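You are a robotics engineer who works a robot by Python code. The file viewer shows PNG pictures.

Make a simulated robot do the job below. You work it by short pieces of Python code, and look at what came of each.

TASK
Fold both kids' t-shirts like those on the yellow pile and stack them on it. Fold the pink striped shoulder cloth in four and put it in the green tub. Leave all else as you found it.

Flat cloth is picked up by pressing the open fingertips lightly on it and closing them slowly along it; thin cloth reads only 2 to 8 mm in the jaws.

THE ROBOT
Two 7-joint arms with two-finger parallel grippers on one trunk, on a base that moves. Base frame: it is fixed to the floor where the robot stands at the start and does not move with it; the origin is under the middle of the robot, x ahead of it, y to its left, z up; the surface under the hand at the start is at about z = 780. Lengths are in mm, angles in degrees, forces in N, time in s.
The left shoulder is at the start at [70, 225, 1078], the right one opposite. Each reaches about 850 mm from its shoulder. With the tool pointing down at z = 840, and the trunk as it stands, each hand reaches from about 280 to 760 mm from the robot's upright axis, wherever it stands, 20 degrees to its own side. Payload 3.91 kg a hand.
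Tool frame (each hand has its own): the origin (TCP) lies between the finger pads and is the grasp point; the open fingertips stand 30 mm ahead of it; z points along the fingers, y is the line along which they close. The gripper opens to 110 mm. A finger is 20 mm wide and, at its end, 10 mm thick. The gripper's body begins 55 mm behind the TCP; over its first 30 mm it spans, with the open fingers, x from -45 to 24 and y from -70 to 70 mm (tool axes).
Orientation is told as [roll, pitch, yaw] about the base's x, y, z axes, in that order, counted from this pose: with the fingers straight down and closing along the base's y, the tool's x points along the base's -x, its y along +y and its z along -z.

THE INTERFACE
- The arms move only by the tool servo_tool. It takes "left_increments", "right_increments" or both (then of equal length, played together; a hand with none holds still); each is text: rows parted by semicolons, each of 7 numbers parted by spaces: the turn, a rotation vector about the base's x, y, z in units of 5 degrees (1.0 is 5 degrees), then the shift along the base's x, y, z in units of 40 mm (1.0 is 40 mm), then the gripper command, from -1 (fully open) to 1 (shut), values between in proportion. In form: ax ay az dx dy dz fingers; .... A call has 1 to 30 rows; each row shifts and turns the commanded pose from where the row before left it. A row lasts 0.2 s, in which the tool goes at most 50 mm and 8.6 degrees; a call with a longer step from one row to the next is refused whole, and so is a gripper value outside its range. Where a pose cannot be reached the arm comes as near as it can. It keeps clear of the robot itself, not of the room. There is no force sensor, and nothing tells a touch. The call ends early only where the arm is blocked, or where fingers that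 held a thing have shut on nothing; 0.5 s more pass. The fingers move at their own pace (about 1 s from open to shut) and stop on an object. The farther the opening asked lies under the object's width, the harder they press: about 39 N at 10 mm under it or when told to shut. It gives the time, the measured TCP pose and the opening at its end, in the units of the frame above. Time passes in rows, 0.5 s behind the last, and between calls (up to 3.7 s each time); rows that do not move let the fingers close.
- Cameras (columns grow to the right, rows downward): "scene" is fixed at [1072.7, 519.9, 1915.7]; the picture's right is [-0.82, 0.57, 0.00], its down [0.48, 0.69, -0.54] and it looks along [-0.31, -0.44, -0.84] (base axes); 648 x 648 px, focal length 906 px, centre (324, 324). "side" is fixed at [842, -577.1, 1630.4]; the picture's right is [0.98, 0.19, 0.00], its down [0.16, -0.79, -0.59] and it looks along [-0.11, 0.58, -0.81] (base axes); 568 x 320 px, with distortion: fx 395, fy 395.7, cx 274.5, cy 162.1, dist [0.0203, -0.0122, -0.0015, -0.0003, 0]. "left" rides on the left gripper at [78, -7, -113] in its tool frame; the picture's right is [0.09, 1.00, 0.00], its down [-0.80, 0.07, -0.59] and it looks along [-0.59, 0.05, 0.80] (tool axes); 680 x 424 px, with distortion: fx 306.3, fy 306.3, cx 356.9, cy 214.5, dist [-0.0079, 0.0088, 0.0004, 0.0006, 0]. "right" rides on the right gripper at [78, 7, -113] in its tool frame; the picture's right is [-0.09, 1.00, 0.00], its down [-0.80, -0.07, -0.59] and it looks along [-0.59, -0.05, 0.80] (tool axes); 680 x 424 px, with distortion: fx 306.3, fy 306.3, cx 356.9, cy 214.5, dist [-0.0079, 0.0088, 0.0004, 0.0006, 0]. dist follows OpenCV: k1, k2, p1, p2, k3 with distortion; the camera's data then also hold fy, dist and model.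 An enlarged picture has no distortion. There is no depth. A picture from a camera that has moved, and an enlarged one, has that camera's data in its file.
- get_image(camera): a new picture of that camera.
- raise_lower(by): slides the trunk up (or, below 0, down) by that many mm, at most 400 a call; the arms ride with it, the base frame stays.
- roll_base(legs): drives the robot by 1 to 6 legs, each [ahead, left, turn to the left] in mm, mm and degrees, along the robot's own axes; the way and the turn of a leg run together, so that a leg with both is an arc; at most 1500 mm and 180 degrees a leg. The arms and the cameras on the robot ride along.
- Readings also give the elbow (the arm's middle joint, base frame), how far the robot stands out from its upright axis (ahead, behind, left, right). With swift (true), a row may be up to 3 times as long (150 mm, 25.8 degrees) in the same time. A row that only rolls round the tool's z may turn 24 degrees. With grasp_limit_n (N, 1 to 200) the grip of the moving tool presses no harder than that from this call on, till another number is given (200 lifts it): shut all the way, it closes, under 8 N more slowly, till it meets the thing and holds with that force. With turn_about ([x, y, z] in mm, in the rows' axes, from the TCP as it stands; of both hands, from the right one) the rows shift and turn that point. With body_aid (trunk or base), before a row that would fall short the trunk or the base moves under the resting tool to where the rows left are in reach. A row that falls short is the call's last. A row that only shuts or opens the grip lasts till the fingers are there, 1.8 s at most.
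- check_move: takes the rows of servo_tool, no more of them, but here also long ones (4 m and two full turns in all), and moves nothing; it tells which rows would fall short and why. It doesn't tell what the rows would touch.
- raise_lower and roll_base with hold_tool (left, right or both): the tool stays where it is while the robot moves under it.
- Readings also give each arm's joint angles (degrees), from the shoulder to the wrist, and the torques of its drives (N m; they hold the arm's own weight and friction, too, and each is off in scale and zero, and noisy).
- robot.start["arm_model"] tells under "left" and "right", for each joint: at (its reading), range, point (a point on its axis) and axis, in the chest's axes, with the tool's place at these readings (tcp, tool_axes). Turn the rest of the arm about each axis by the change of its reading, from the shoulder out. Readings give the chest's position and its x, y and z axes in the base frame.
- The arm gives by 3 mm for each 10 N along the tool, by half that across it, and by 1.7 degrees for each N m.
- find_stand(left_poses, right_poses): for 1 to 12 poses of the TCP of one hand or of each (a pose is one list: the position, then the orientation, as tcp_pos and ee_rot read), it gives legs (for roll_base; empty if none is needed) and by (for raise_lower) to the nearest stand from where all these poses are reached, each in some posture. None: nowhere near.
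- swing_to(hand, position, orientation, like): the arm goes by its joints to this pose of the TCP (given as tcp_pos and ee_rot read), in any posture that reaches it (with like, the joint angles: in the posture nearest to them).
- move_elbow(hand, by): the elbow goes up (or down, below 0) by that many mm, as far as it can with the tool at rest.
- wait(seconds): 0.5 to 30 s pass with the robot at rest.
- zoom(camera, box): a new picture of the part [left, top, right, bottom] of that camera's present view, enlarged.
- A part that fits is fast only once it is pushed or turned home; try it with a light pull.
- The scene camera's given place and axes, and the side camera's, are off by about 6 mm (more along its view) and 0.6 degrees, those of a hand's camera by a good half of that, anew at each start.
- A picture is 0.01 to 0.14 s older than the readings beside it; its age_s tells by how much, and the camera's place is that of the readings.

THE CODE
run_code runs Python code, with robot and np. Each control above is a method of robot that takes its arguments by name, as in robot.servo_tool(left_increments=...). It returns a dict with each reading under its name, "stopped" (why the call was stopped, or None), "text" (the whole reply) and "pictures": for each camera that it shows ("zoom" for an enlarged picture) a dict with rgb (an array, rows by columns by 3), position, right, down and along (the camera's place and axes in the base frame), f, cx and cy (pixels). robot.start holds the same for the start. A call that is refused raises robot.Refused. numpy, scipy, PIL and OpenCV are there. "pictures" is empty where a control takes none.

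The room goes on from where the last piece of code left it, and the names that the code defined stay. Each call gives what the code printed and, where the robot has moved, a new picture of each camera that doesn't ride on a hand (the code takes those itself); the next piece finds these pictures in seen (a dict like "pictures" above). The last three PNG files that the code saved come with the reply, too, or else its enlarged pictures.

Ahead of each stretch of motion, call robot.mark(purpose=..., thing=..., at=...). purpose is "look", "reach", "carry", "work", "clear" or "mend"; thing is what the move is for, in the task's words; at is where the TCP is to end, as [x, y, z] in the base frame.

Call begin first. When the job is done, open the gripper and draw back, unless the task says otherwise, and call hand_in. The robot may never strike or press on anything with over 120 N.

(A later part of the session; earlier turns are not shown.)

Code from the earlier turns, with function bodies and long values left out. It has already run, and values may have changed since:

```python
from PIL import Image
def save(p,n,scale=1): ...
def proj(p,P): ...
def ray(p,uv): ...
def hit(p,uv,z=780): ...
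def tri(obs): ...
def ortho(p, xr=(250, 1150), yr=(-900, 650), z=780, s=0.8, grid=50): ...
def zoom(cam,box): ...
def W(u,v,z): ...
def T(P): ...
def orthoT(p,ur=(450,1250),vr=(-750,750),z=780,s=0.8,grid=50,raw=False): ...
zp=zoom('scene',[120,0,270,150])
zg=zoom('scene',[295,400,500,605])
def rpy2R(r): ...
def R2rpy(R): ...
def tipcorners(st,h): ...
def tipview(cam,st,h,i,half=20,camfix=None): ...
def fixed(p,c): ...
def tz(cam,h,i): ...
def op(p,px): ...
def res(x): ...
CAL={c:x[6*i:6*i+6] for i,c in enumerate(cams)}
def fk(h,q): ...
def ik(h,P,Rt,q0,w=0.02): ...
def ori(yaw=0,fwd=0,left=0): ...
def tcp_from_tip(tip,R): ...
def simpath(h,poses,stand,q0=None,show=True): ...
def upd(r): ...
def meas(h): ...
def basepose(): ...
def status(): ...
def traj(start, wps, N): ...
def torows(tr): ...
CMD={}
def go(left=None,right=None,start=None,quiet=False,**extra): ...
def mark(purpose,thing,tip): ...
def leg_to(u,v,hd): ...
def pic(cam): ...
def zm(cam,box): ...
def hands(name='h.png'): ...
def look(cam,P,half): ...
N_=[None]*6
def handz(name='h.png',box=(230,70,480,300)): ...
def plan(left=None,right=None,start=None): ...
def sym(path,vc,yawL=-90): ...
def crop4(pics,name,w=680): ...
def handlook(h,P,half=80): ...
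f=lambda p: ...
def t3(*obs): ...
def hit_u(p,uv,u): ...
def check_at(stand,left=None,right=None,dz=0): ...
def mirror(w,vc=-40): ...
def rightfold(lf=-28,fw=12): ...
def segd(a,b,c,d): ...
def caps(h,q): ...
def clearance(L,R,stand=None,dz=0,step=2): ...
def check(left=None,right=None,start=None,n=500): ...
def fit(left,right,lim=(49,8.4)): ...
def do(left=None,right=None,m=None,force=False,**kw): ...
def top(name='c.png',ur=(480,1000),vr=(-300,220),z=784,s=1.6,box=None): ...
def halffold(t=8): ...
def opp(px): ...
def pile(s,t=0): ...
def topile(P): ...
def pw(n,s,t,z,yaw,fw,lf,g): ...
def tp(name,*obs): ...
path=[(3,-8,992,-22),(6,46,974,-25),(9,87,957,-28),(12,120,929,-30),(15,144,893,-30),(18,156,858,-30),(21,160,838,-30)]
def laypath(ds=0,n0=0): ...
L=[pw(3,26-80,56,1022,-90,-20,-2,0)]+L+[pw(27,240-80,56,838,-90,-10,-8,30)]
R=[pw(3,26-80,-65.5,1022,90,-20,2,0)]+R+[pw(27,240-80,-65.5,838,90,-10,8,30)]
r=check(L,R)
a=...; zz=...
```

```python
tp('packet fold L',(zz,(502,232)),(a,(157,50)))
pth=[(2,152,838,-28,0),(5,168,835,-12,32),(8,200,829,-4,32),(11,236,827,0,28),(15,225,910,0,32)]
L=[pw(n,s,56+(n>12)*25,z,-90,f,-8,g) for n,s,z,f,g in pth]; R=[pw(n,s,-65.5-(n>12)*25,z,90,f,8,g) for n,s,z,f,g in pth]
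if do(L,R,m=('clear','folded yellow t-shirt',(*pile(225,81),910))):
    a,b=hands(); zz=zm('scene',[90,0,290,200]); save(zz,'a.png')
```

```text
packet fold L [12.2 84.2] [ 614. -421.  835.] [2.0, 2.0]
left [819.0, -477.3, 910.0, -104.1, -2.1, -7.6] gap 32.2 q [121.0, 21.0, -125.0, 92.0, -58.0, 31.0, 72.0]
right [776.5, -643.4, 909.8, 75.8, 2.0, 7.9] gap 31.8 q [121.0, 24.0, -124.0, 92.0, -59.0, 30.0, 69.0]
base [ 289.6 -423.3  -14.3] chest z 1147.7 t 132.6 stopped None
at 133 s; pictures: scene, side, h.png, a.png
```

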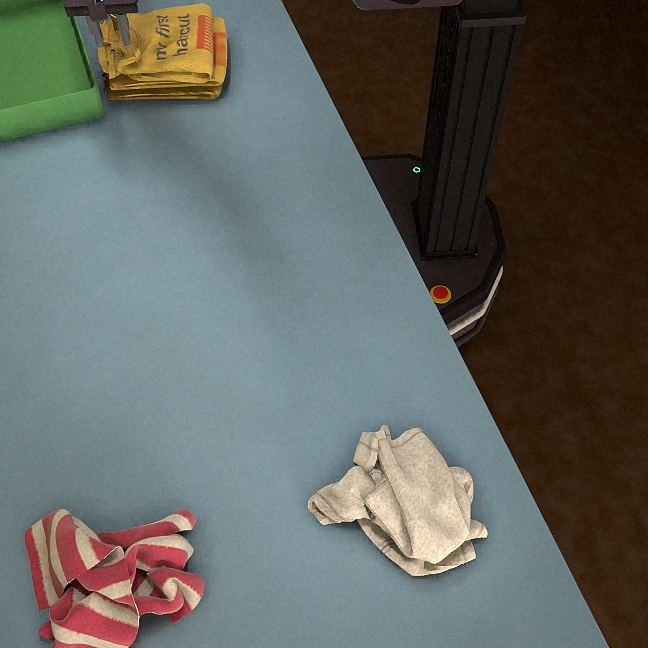

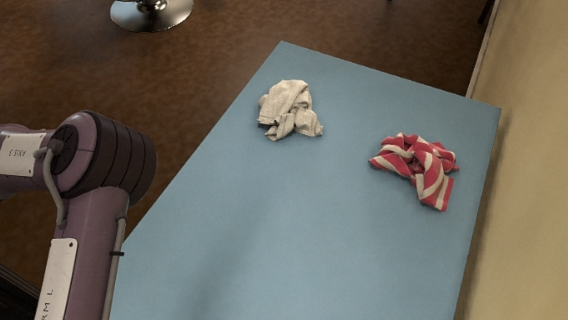

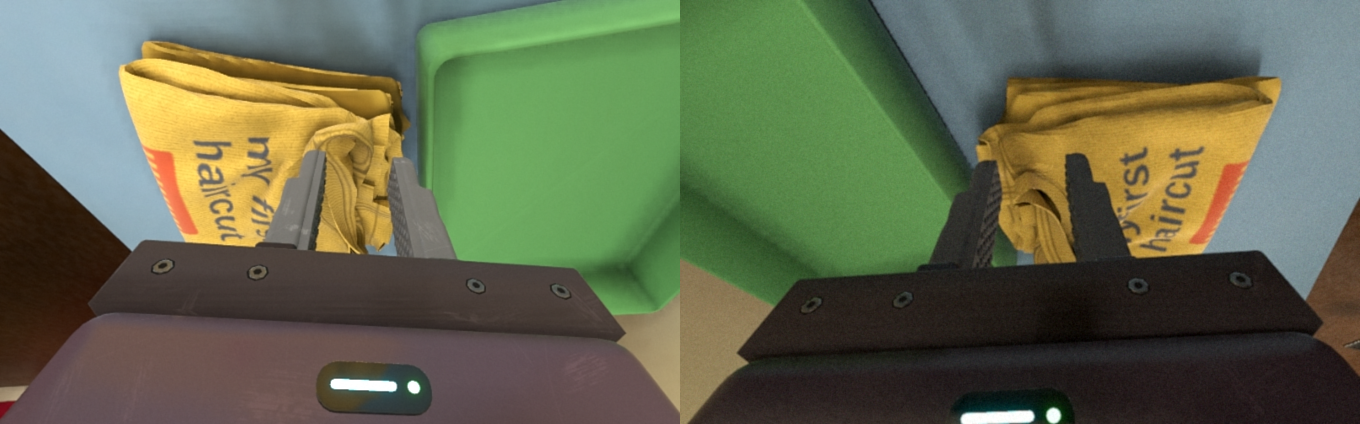

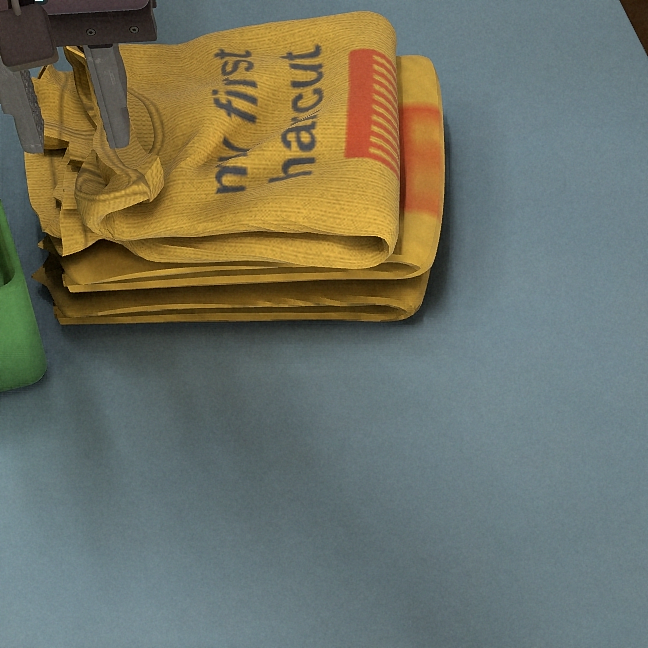

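```python
A=[handlook('left',(*pile(190,0),830),95),handlook('right',(*pile(190,0),830),95),zm('scene',[85,0,193,108])]
M=Image.new('RGB',(1330,850)); M.paste(Image.fromarray(A[0]['rgb'].astype(np.uint8)),(0,0)); M.paste(Image.fromarray(A[1]['rgb'].astype(np.uint8)),(0,425)); M.paste(Image.fromarray(A[2]['rgb'].astype(np.uint8)),(682,0)); M.save('a.png')
zold=fixed(zp,CAL['scene'])
print('bottom hem corner then/now',topile(T(hit(zold,opp((180,168)),782))).round(),topile(T(hit(zz,(58,322),782))).round())
print('bottom fold then/now',topile(T(hit(zold,opp((24,690)),790))).round(),topile(T(hit(zz,(420,308),790))).round())
tp('packet fold L',(zz,(394,248)),(a,(124,68))); tp('packet fold R',(zz,(382,15)),(b,(1275-680,102))); tp('pile fold R',(zz,(432,59)),(b,(1278-680,80)))
```

```text
bottom hem corner then/now [204.  82.] [260.  79.]
bottom fold then/now [16. 97.] [61. 93.]
packet fold L [70.3 89.3] [ 671. -431.  832.] [1.3, 1.3]
packet fold R [ 71.8 -85.9] [ 629. -601.  846.] [1.3, 1.3]
pile fold R [ 48.4 -85.6] [ 607. -595.  813.] [1.1, 1.1]
at 133 s; pictures: a.png
```

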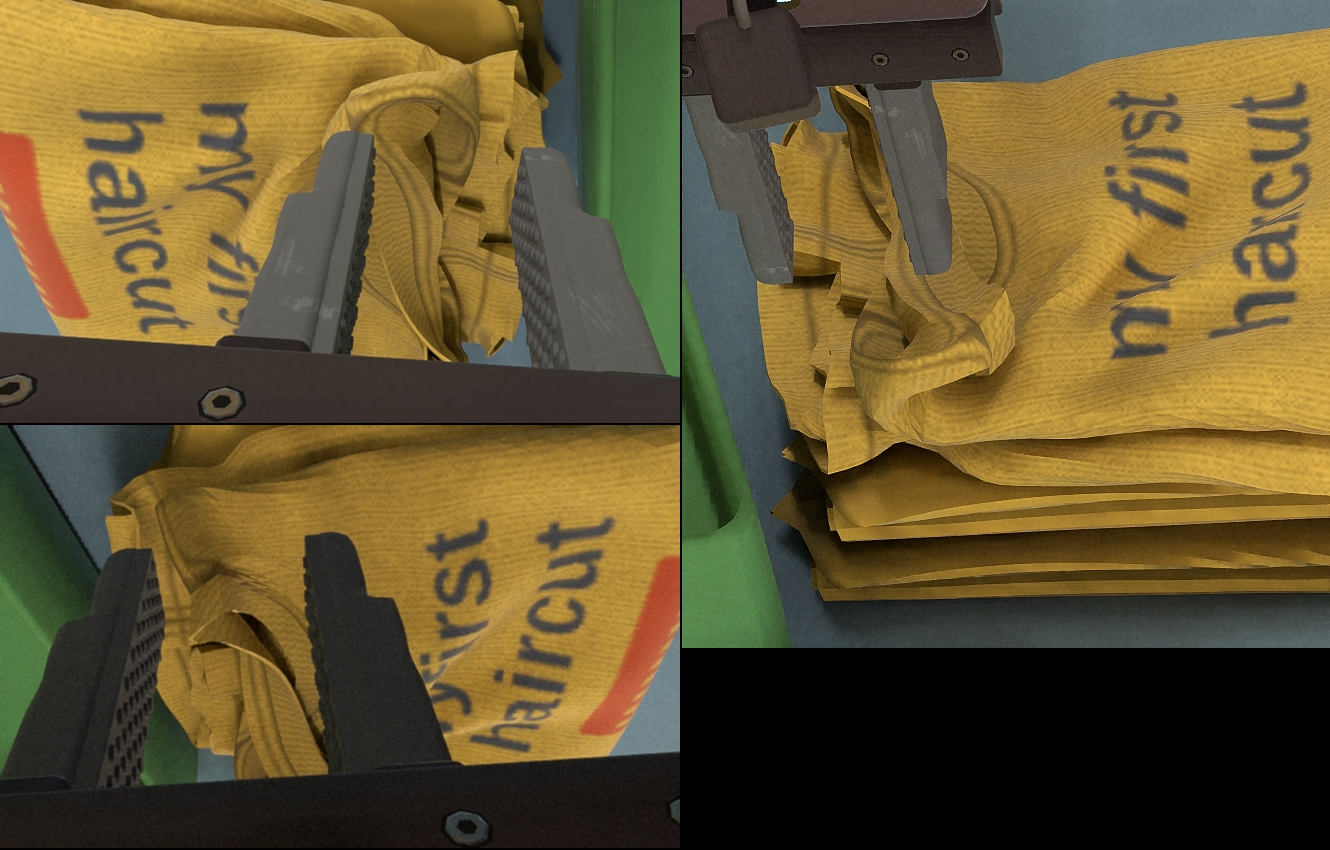

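```python
pth=[(5,140,865,0,24),(8,130,825,0,24),(9,130,825,0,24),(15,76,825,0,24),(18,90,875,0,24),(21,130,905,0,30)]
L=[pw(n,s,55+(n>16)*12,z,-90,f,-4,g) for n,s,z,f,g in pth]; R=[pw(n,s,-65-(n>16)*30,z,90,f,4,g) for n,s,z,f,g in pth]
if do(L,R,m=('mend','yellow pile: slide it back to its place',(*pile(76,55),825))):
    a,b=hands(); zz=zm('scene',[90,0,290,200]); save(zz,'a.png')
```

```text
left [723.6, -467.5, 905.4, -104.3, -0.9, -4.0] gap 29.8 q [124.0, 24.0, -119.0, 112.0, -61.0, 23.0, 86.0]
right [683.5, -624.4, 905.0, 75.7, 0.9, 4.1] gap 30.6 q [125.0, 30.0, -122.0, 114.0, -62.0, 23.0, 82.0]
base [ 289.6 -423.4  -14.3] chest z 1147.7 t 137.6 stopped None
at 138 s; pictures: scene, side, h.png, a.png
```

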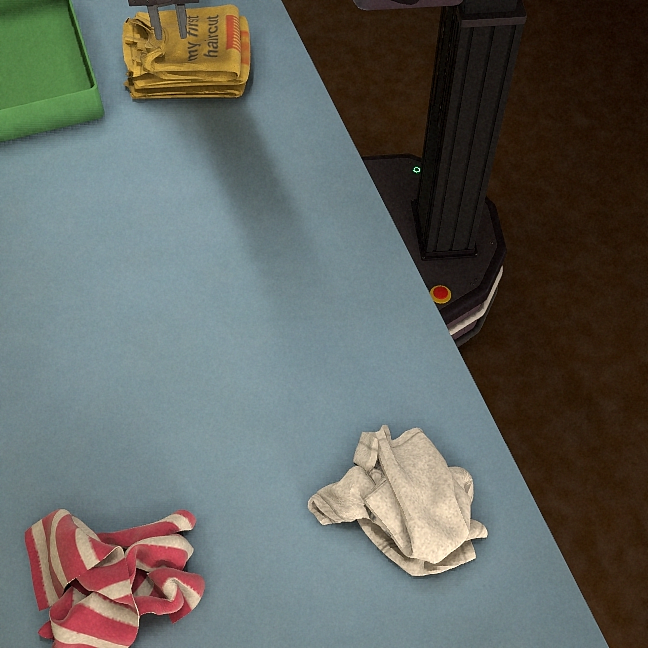

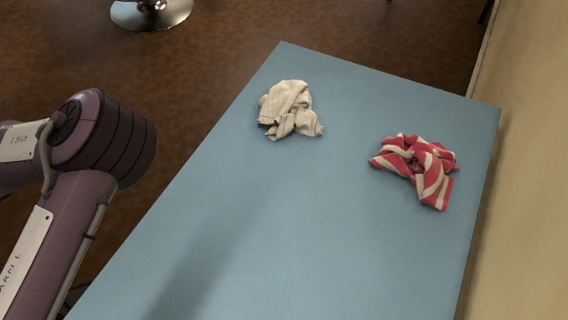

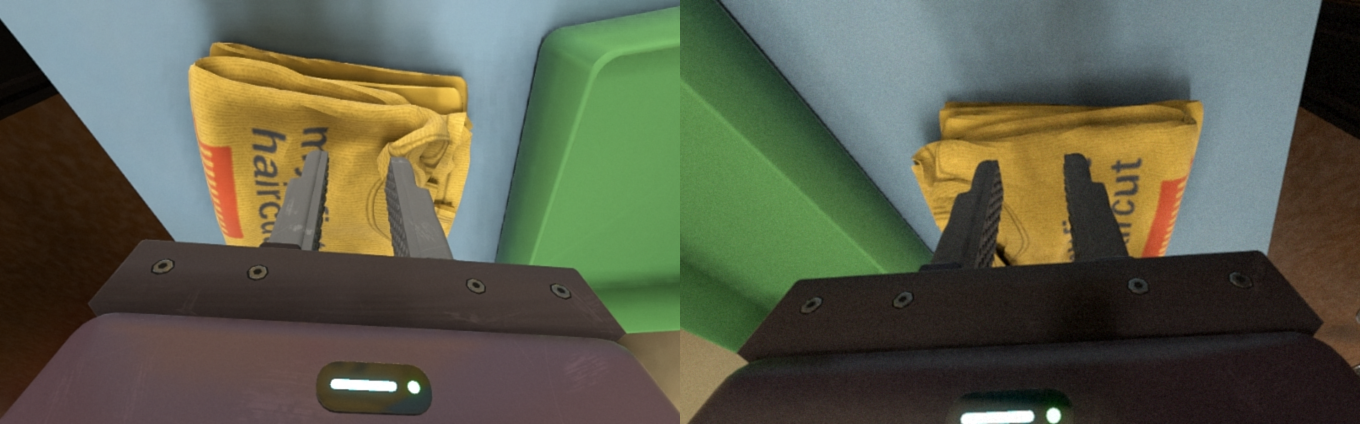

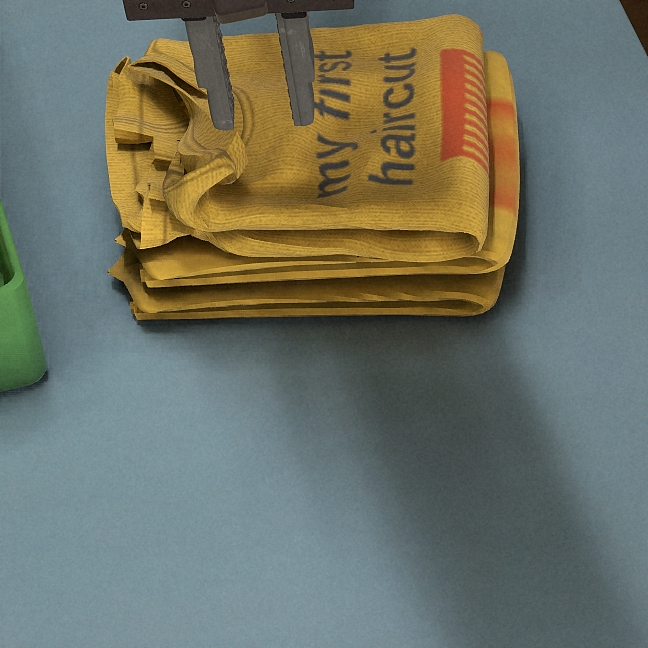

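```python
print('bottom hem corner now',topile(T(hit(zz,(136,320),782))).round())
A=[zm('left',[340,85,500,185]),zm('scene',[110,10,200,100])]
M=Image.new('RGB',(1330,650)); M.paste(Image.fromarray(A[0]['rgb'].astype(np.uint8)),(0,0)); M.paste(Image.fromarray(A[1]['rgb'].astype(np.uint8)),(682,0)); M.save('a.png')
```

```text
bottom hem corner now [217.  81.]
at 138 s; pictures: a.png
```

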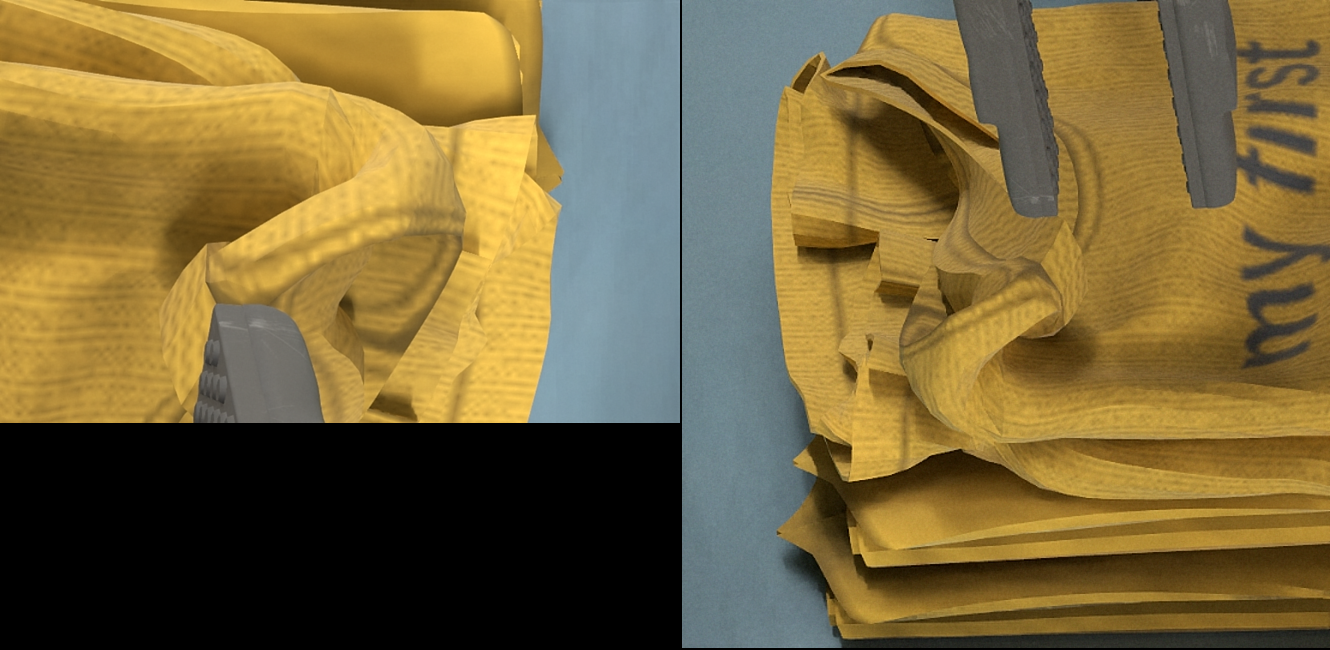

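```python
tp('bend',(A[0],(463,225)),(A[1],(221,350)))
tp('neck',(A[0],(210,262)),(A[1],(378,303)))
tp('collar edge',(A[0],(162,315)),(A[1],(404,283)))
tp('tip',(A[0],(186,410)),(A[1],(384,222)))
tp('hem corner',(A[0],(535,116)),(A[1],(168,481)))
tp('base',(A[0],(330,92)),(A[1],(318,432)))
tp('fold L',(zz,(486,243)),(a,(191,67))); tp('fold R',(zz,(474,20)),(b,(1198-680,123))); tp('pile fold R',(zz,(503,55)),(b,(1200-680,101)))
```

```text
bend [189.5  65.5] [ 781. -483.  857.] [0.1, 0.1]
neck [151.3  58.6] [ 742. -481.  863.] [0.2, 0.2]
collar edge [145.8  45.9] [ 734. -492.  858.] [0.2, 0.2]
tip [150.3  34.1] [ 735. -504.  867.] [0.6, 0.6]
hem corner [208.2  70.3] [ 800. -483.  823.] [0.2, 0.2]
base [168.4  78. ] [ 763. -466.  842.] [0.2, 0.2]
fold L [20.7 85.9] [ 622. -422.  828.] [1.4, 1.4]
fold R [ 20.8 -84.1] [ 580. -587.  840.] [0.8, 0.8]
pile fold R [  7.3 -87.6] [ 566. -587.  812.] [0.6, 0.6]
at 138 s; pictures: none, as the robot has not moved
```

```python
L=[pw(4,122,52,862,-90,0,-4,12),pw(6,126,52,843,-90,0,-4,12),pw(11,190,52,844,-90,0,-4,12),pw(15,240,52,838,-90,0,-4,12),pw(19,235,85,905,-90,0,-4,30)]
if do(L,None,m=('mend','yellow t-shirt: smooth the collar',(*pile(240,52),838))):
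    a,b=hands(); zz=zm('scene',[90,0,290,200]); save(zz,'a.png')
    print('bottom hem corner was 217,81')
```

```text
left [829.9, -475.7, 904.6, -104.4, -1.1, -3.8] gap 29.8 q [120.0, 17.0, -126.0, 87.0, -61.0, 31.0, 70.0]
right [683.4, -624.4, 904.7, 75.7, 0.9, 4.1] gap 30.6 q [125.0, 30.0, -122.0, 114.0, -62.0, 23.0, 82.0]
base [ 289.6 -423.3  -14.3] chest z 1147.5 t 141.8 stopped None
bottom hem corner was 217,81
at 142 s; pictures: scene, side, h.png, a.png
```

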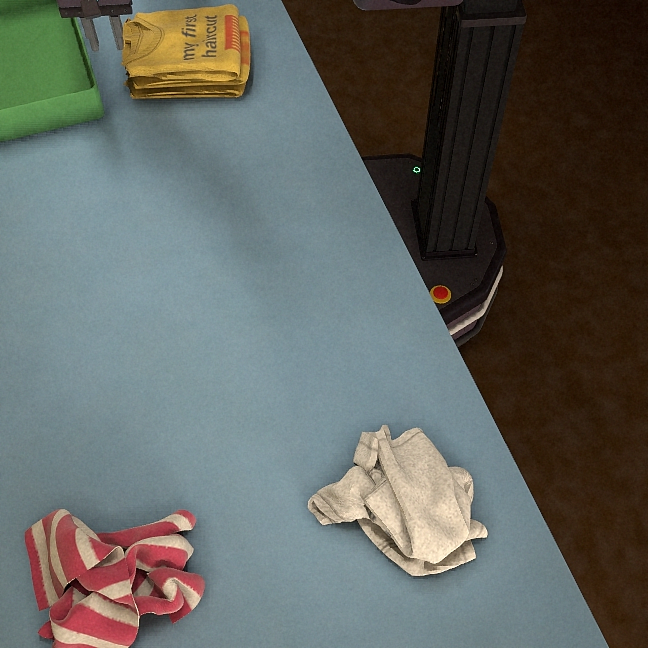

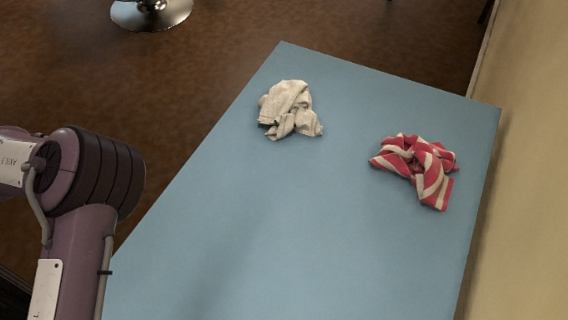

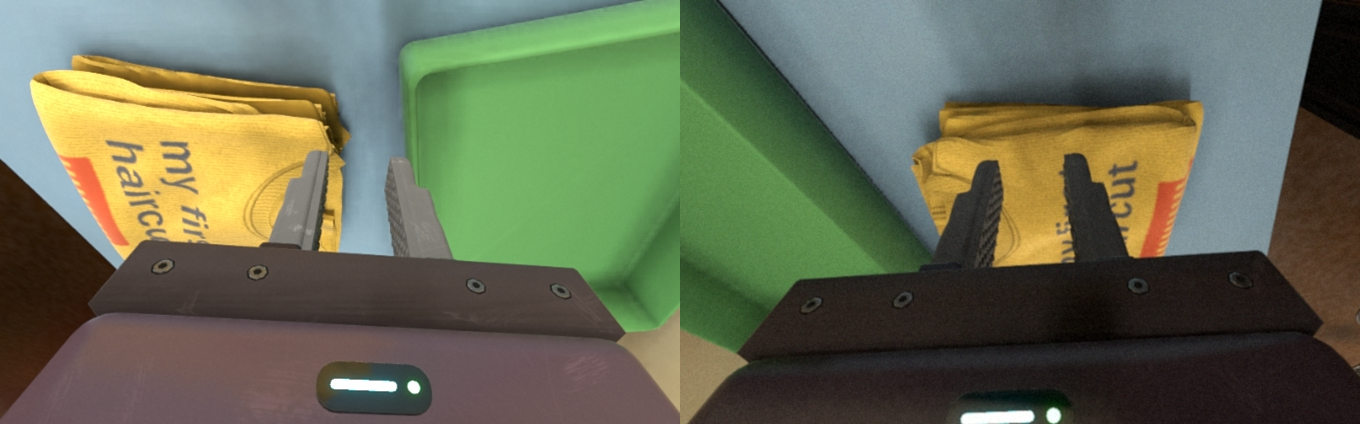

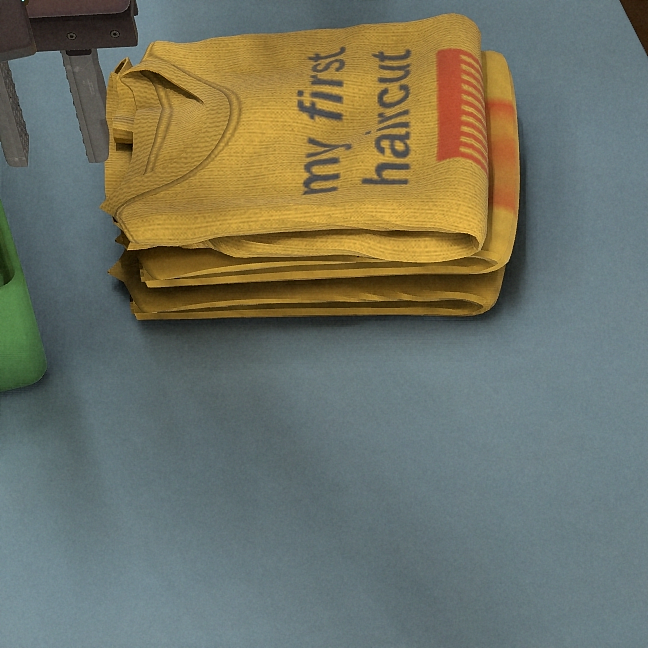

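```python
TUBA,TUBB=a,b
for z in (830,845,860): print(z,topile(T(hit(zz,(130,65),z))).round(),topile(T(hit(zz,(160,45),z))).round())
G1=zm('scene',[300,410,495,590]); G2=zm('side',[240,70,345,150])
M=Image.new('RGB',(972+852,972)); M.paste(Image.fromarray(G1['rgb'].astype(np.uint8)).resize((972,972),Image.LANCZOS),(0,0))
save(G2,'b.png',2.2)
g=zm('side',[250,95,330,140]); save(g,'c.png',2)
```

```text
830 [216. -73.] [200. -89.]
845 [213. -54.] [197. -70.]
860 [210. -35.] [194. -50.]
at 142 s; pictures: b.png, c.png
```

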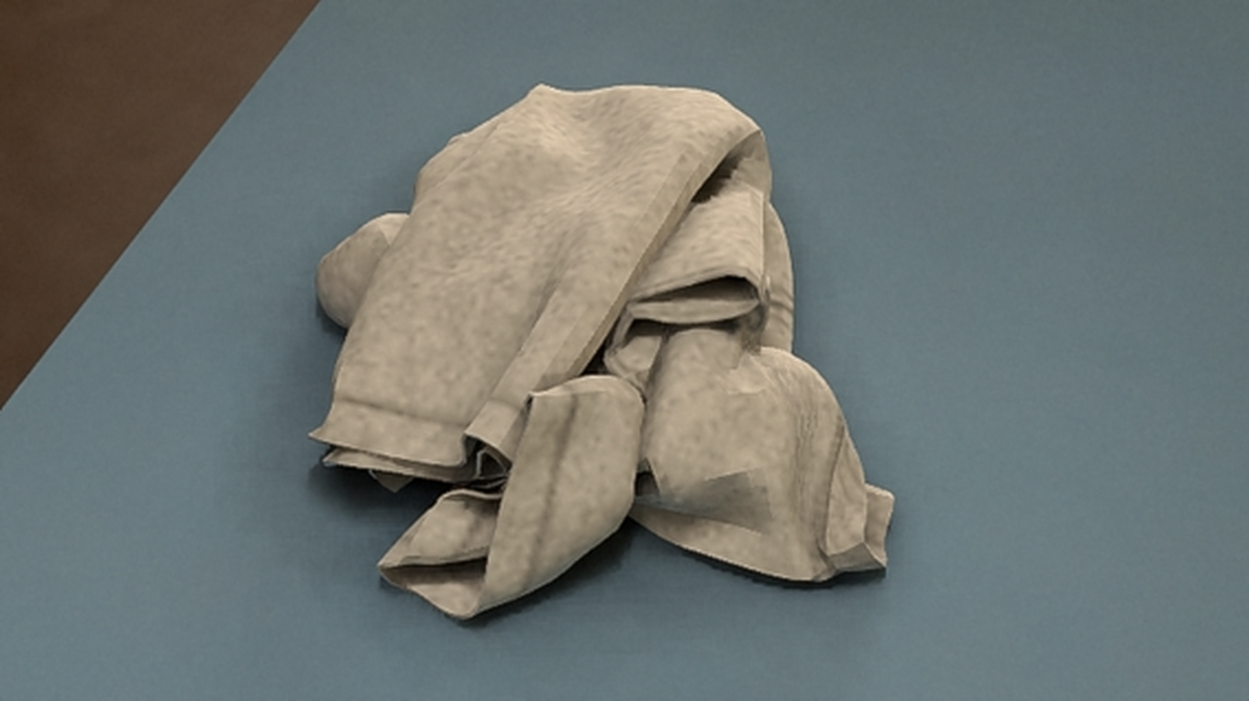

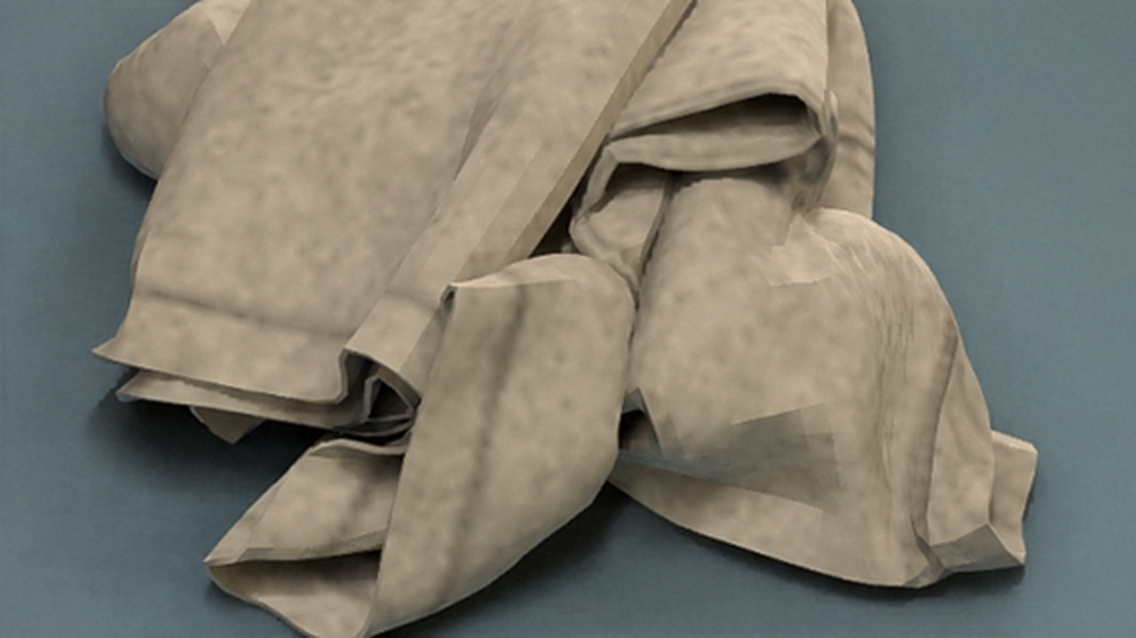

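```python
ZG=fixed(zg,CAL['scene'])
def f2(a,b): return t3((ZG,(a[0]/1.5,a[1]/1.5)),(g,(b[0]/2,b[1]/2)))
f2((392,187),(450,290)); f2((320,152),(372,632)); f2((425,118),(207,562)); f2((580,133),(95,352)); f2((330,475),(808,98)); f2((62,490),(1023,565)); f2((135,592),(1035,445))
G=zm('scene',[345,415,453,523]); save(G,'a.png',1.6)
```

```text
[654.  319.6 845.4] [0.6, 0.6]
[657.7 278.7 790.7] [1.0, 1.0]
[623.6 278.7 792.3] [0.7, 0.7]
[586.5 304.7 808.2] [1.4, 1.4]
[697.7 393.  848.3] [1.9, 1.9]
[762.2 351.6 788.9] [1.7, 1.7]
[751.9 384.6 784.9] [1.2, 1.2]
at 142 s; pictures: a.png
```

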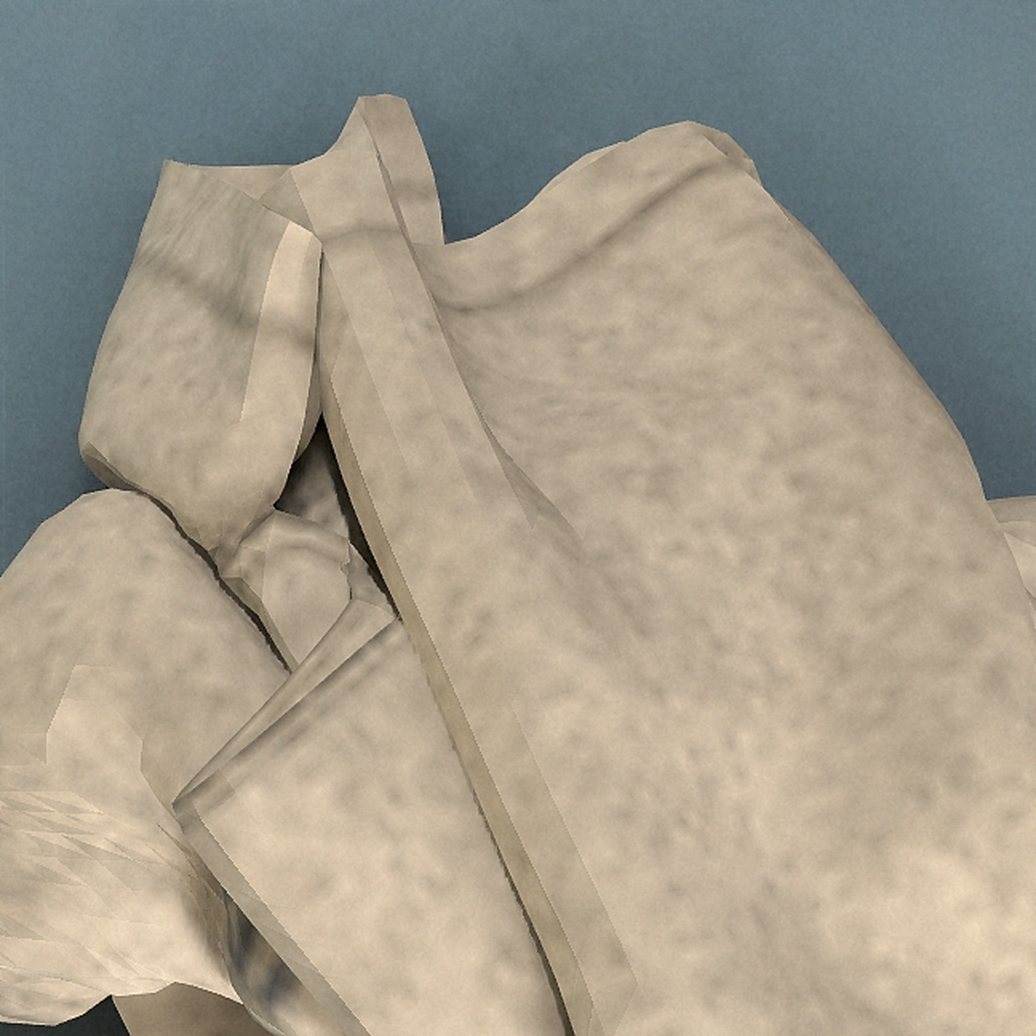

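```python
mark('reach','grey t-shirt',(658,332,825))
upd(robot.raise_lower(by=120)); upd(robot.roll_base(legs=[leg_to(270,130,0)])); CMD.clear()
L=[(6,690,315,950,-84,0,0,36),(10,658,330,885,-80,0,0,36)]
R=[(10,640,-60,1040,90,10,4,60)]
if do(L,R):
    a=zm('left',(150,0,560,256)); save(a,'h.png',1.7)
```

```text
left [657.6, 332.4, 885.5, -79.9, -0.0, 0.0] gap 36.6 q [104.0, 48.0, -125.0, 118.0, -64.0, -3.0, 77.0]
right [639.5, -57.7, 1040.7, 90.3, 9.8, 3.8] gap 59.5 q [137.0, 55.0, -125.0, 139.0, -68.0, 11.0, 80.0]
base [269.3 123.7   0. ] chest z 1267.1 t 150.2 stopped None
at 150 s; pictures: scene, side, h.png
```

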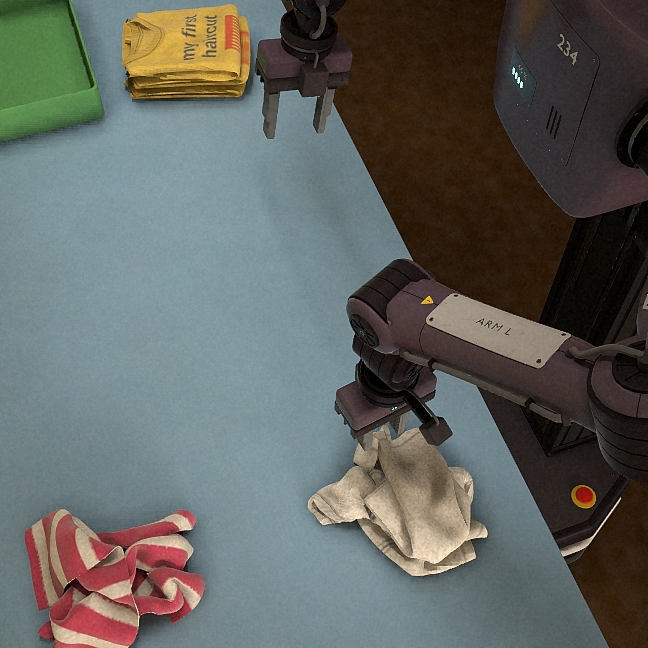

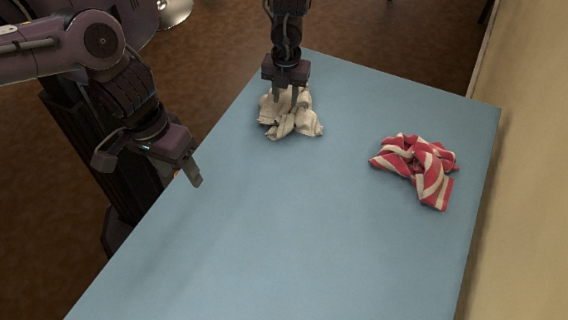

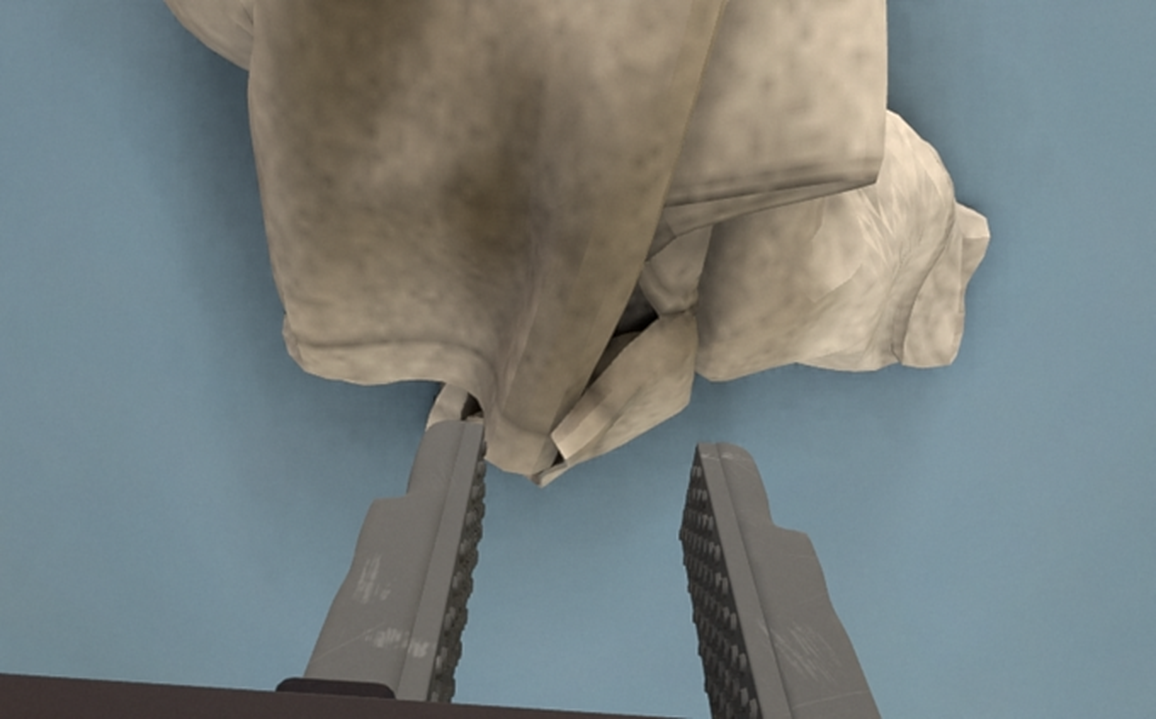

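```python
k=1.7
t3((a,(555/k,433/k)),(g,(225,145)),(G,(320/1.6,240/1.6)))
t3((a,(640/k,335/k)),(g,(575/2,255/2)))
t3((a,(520/k,470/k)),(g,(350/2,350/2)),(G,(365/1.6,100/1.6)))
t3((a,(548/k,462/k)),(g,(412/2,392/2)))
for uv in ((553,430),(590,378),(625,305),(660,215)): print(T(hit(a,(uv[0]/k,uv[1]/k),835)).round())
```

```text
[653.5 320.3 844.7] [0.1, 0.8, 0.8]
[667.7 345.  836.9] [1.2, 1.2]
[643.1 303.2 840.5] [5.9, 1.4, 5.0]
[654.4 305.2 830.8] [0.5, 0.5]
[654. 316. 835.]
[659. 331. 835.]
[662. 349. 835.]
[663. 369. 835.]
at 150 s; pictures: none, as the robot has not moved
```

```python
L=[(5,664,324,858,-115,0,0,26),(9,664,324,824,-120,0,0,26),(13,656,329,824,-120,0,0,0),(15,*N_,0),(20,665,310,900,-115,0,0,0)]
if do(L,None):
    a=zm('left',(150,0,560,256)); save(a,'h.png',1); save(look('side',(660,330,850),50),'b.png',1.3)
```

```text
left [664.9, 311.5, 900.8, -115.1, 0.2, -0.3] gap 2.2 q [102.0, 46.0, -119.0, 118.0, -68.0, -2.0, 44.0]
right [639.5, -57.9, 1040.6, 90.3, 9.8, 3.8] gap 59.5 q [137.0, 55.0, -125.0, 139.0, -68.0, 11.0, 80.0]
base [269.3 123.7   0. ] chest z 1265.5 t 155.0 stopped None
at 155 s; pictures: scene, side, h.png, b.png
```

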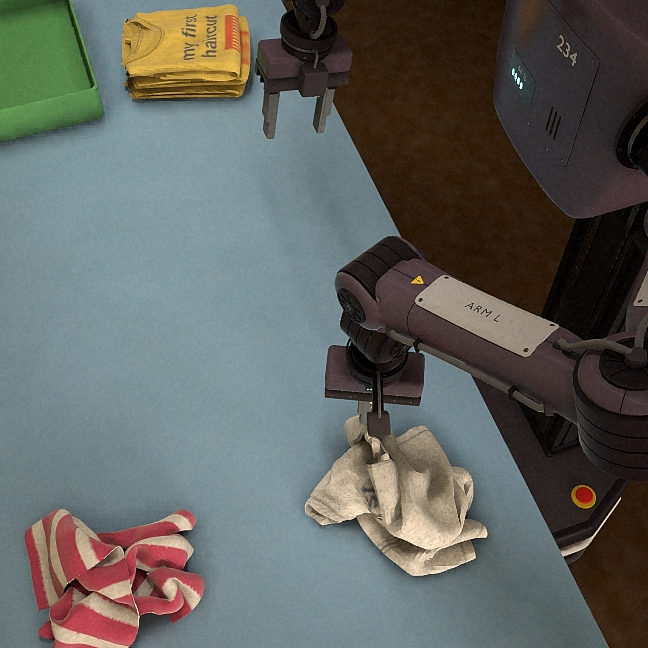

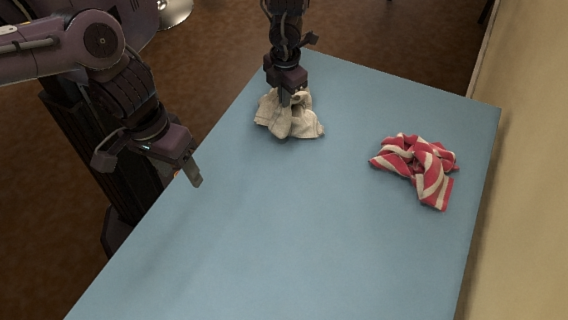

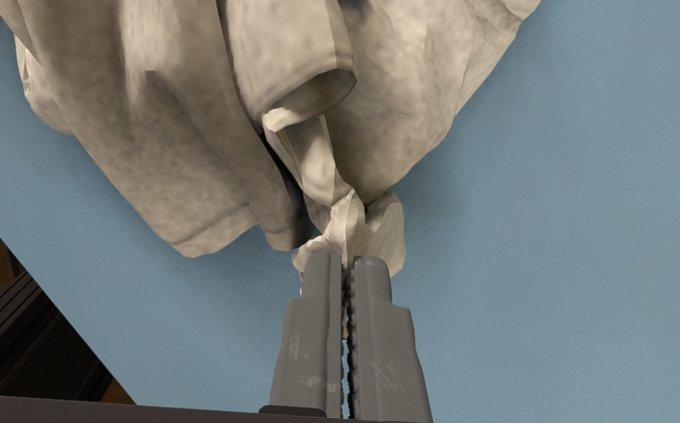

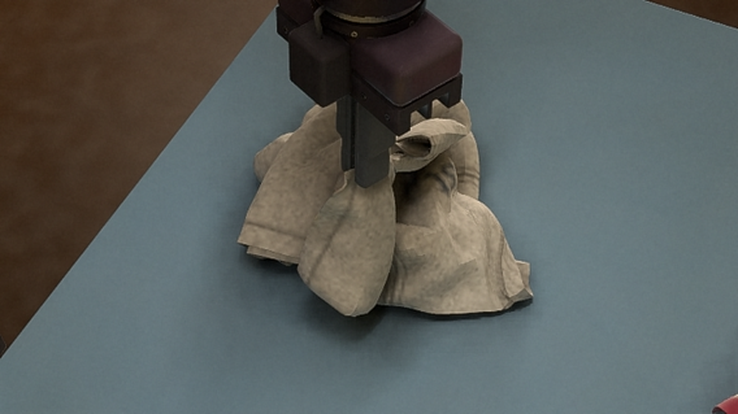

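```python
L=[(7,705,280,1120,-105,12,0,0),(15,760,190,1370,-90,35,-10,0)]
if do(L,None,m=('work','grey t-shirt: lift it to shake it out',(760,190,1370))):
    robot.wait(seconds=1)
    H1=look('scene',(760,190,1080),190); H2=look('side',(760,190,1080),130); H3=pic('right')
    save(H1,'a.png',1.4); save(H2,'b.png',2)
```

```text
left [759.4, 192.1, 1369.7, -90.2, 34.9, -10.1] gap 2.2 q [158.0, 29.0, -108.0, 100.0, -74.0, 31.0, 76.0]
right [639.5, -58.2, 1040.5, 90.3, 9.8, 3.9] gap 59.5 q [137.0, 55.0, -126.0, 139.0, -68.0, 11.0, 80.0]
base [269.3 123.7   0. ] chest z 1267.3 t 159.4 stopped None
at 161 s; pictures: scene, side, a.png, b.png
```

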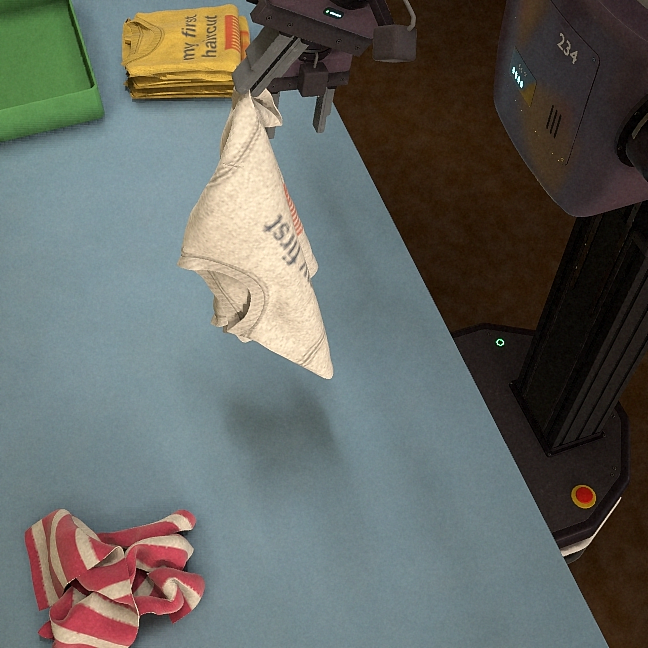

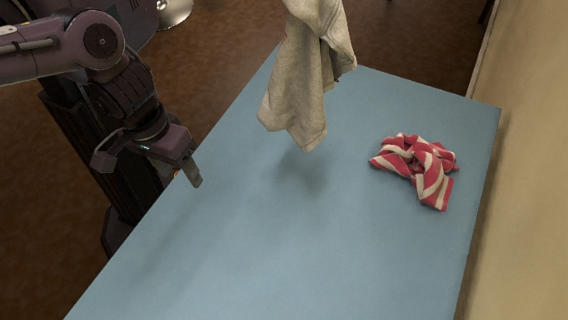

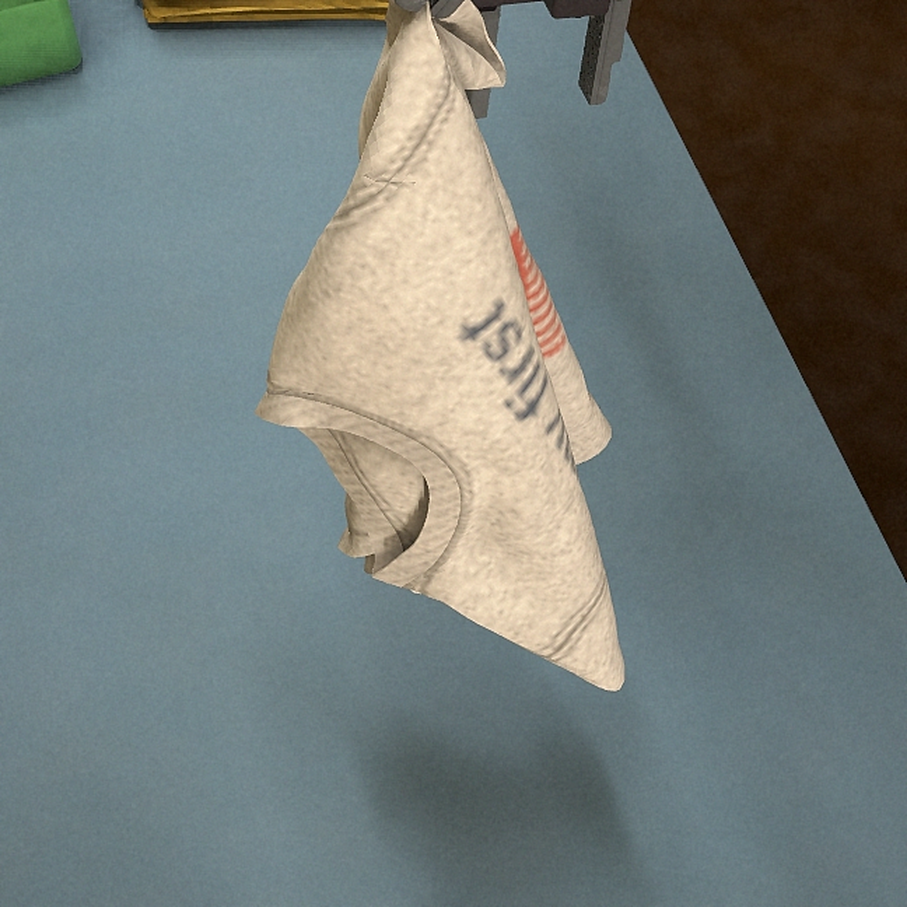

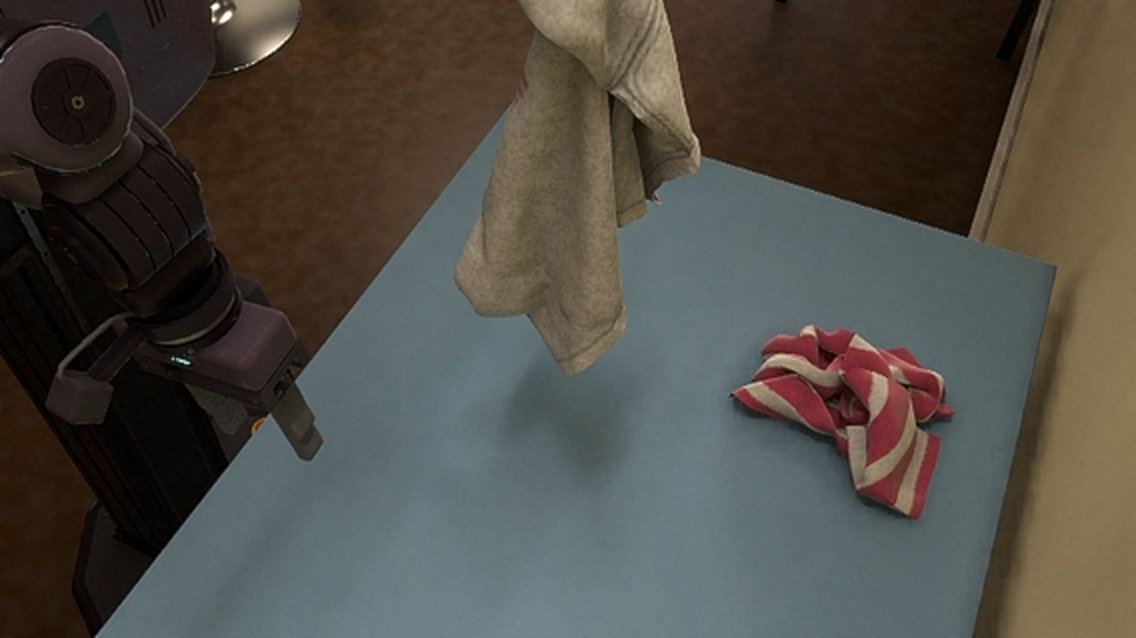

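```python
H1=zm('scene',[130,70,400,340]); H2=zm('left',[170,0,560,243])
M=Image.new('RGB',(1330,650)); M.paste(Image.fromarray(H1['rgb'].astype(np.uint8)),(0,0)); M.paste(Image.fromarray(H2['rgb'].astype(np.uint8)),(650,0)); M.save('a.png')
```

```text
at 165 s; pictures: a.png
```

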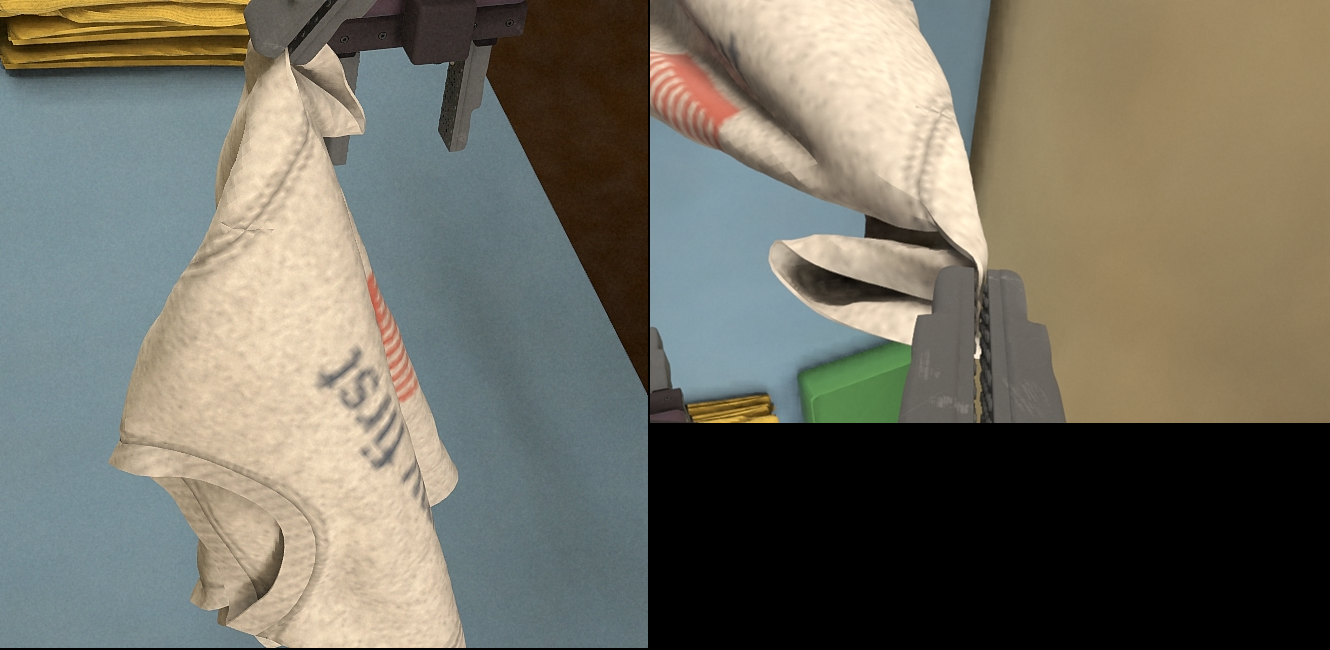

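```python
H3=zm('side',[220,0,400,101]); save(H3,'b.png',2)
t3((H1,(110,461)),(H3,(840/2,430/2)))
```

```text
[ 847.6  203.4 1168.7] [2.4, 2.4]
at 165 s; pictures: b.png
```

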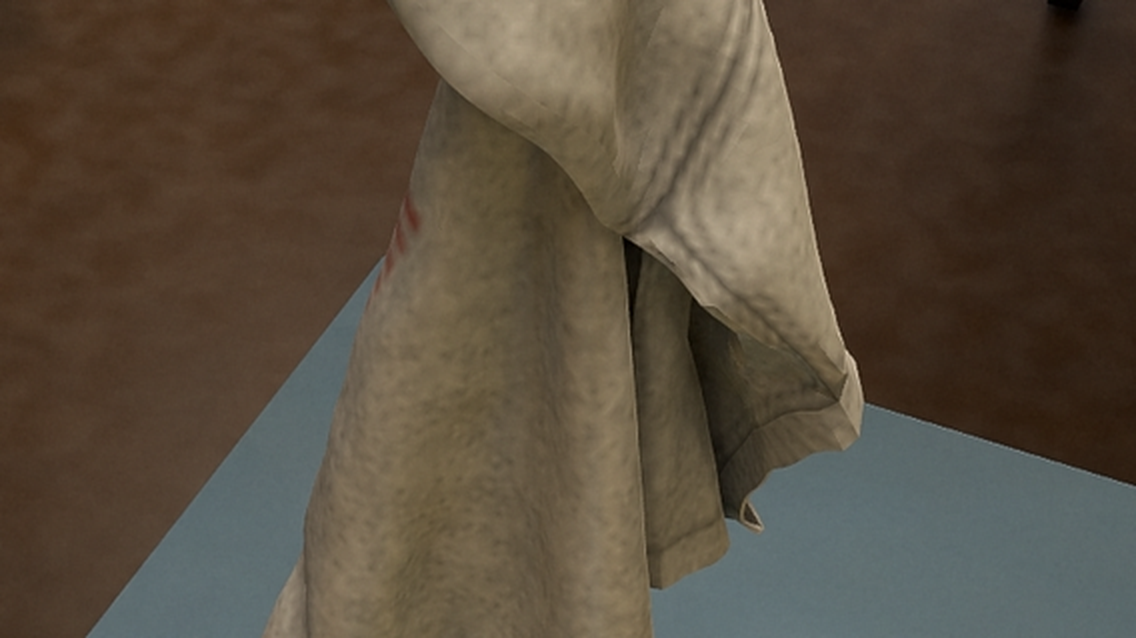

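```python
o,d=ray(H3,(625/2,235/2))
for r_ in range(600,720,15):
    P=T(o+d*r_); print(r_,P.round(),round(np.linalg.norm(P-[845,203,1180])),round(np.linalg.norm(P-[759,192,1370])))
R=[(8,640,40,1130,135,50,0,50),(16,680,140,1215,180,85,0,44)]
k,_=plan(*fit(None,R)); print(robot.check_move(**k)['text'][:500])
```

```text
600 [ 806.  122. 1273.] 130 128
615 [ 802.  133. 1265.] 118 128
630 [ 798.  145. 1256.] 107 130
645 [ 794.  156. 1247.] 96 133
660 [ 790.  168. 1238.] 88 138
675 [ 786.  179. 1229.] 81 144
690 [ 782.  190. 1220.] 76 152
705 [ 778.  202. 1211.] 74 160
right hand would fall short: row 4, 5, 6, 7, 8, 9, 10, 11, 16, 17, 18 (row 4: joint 4, 5 at its end (1 is at the shoulder); short by 16.0 mm and 7.0 degrees; the last pose is in reach with the trunk moved by -600.0 mm; with body_aid the robot looks for a place from which the rows are in reach)
at 165 s; pictures: scene, side
```

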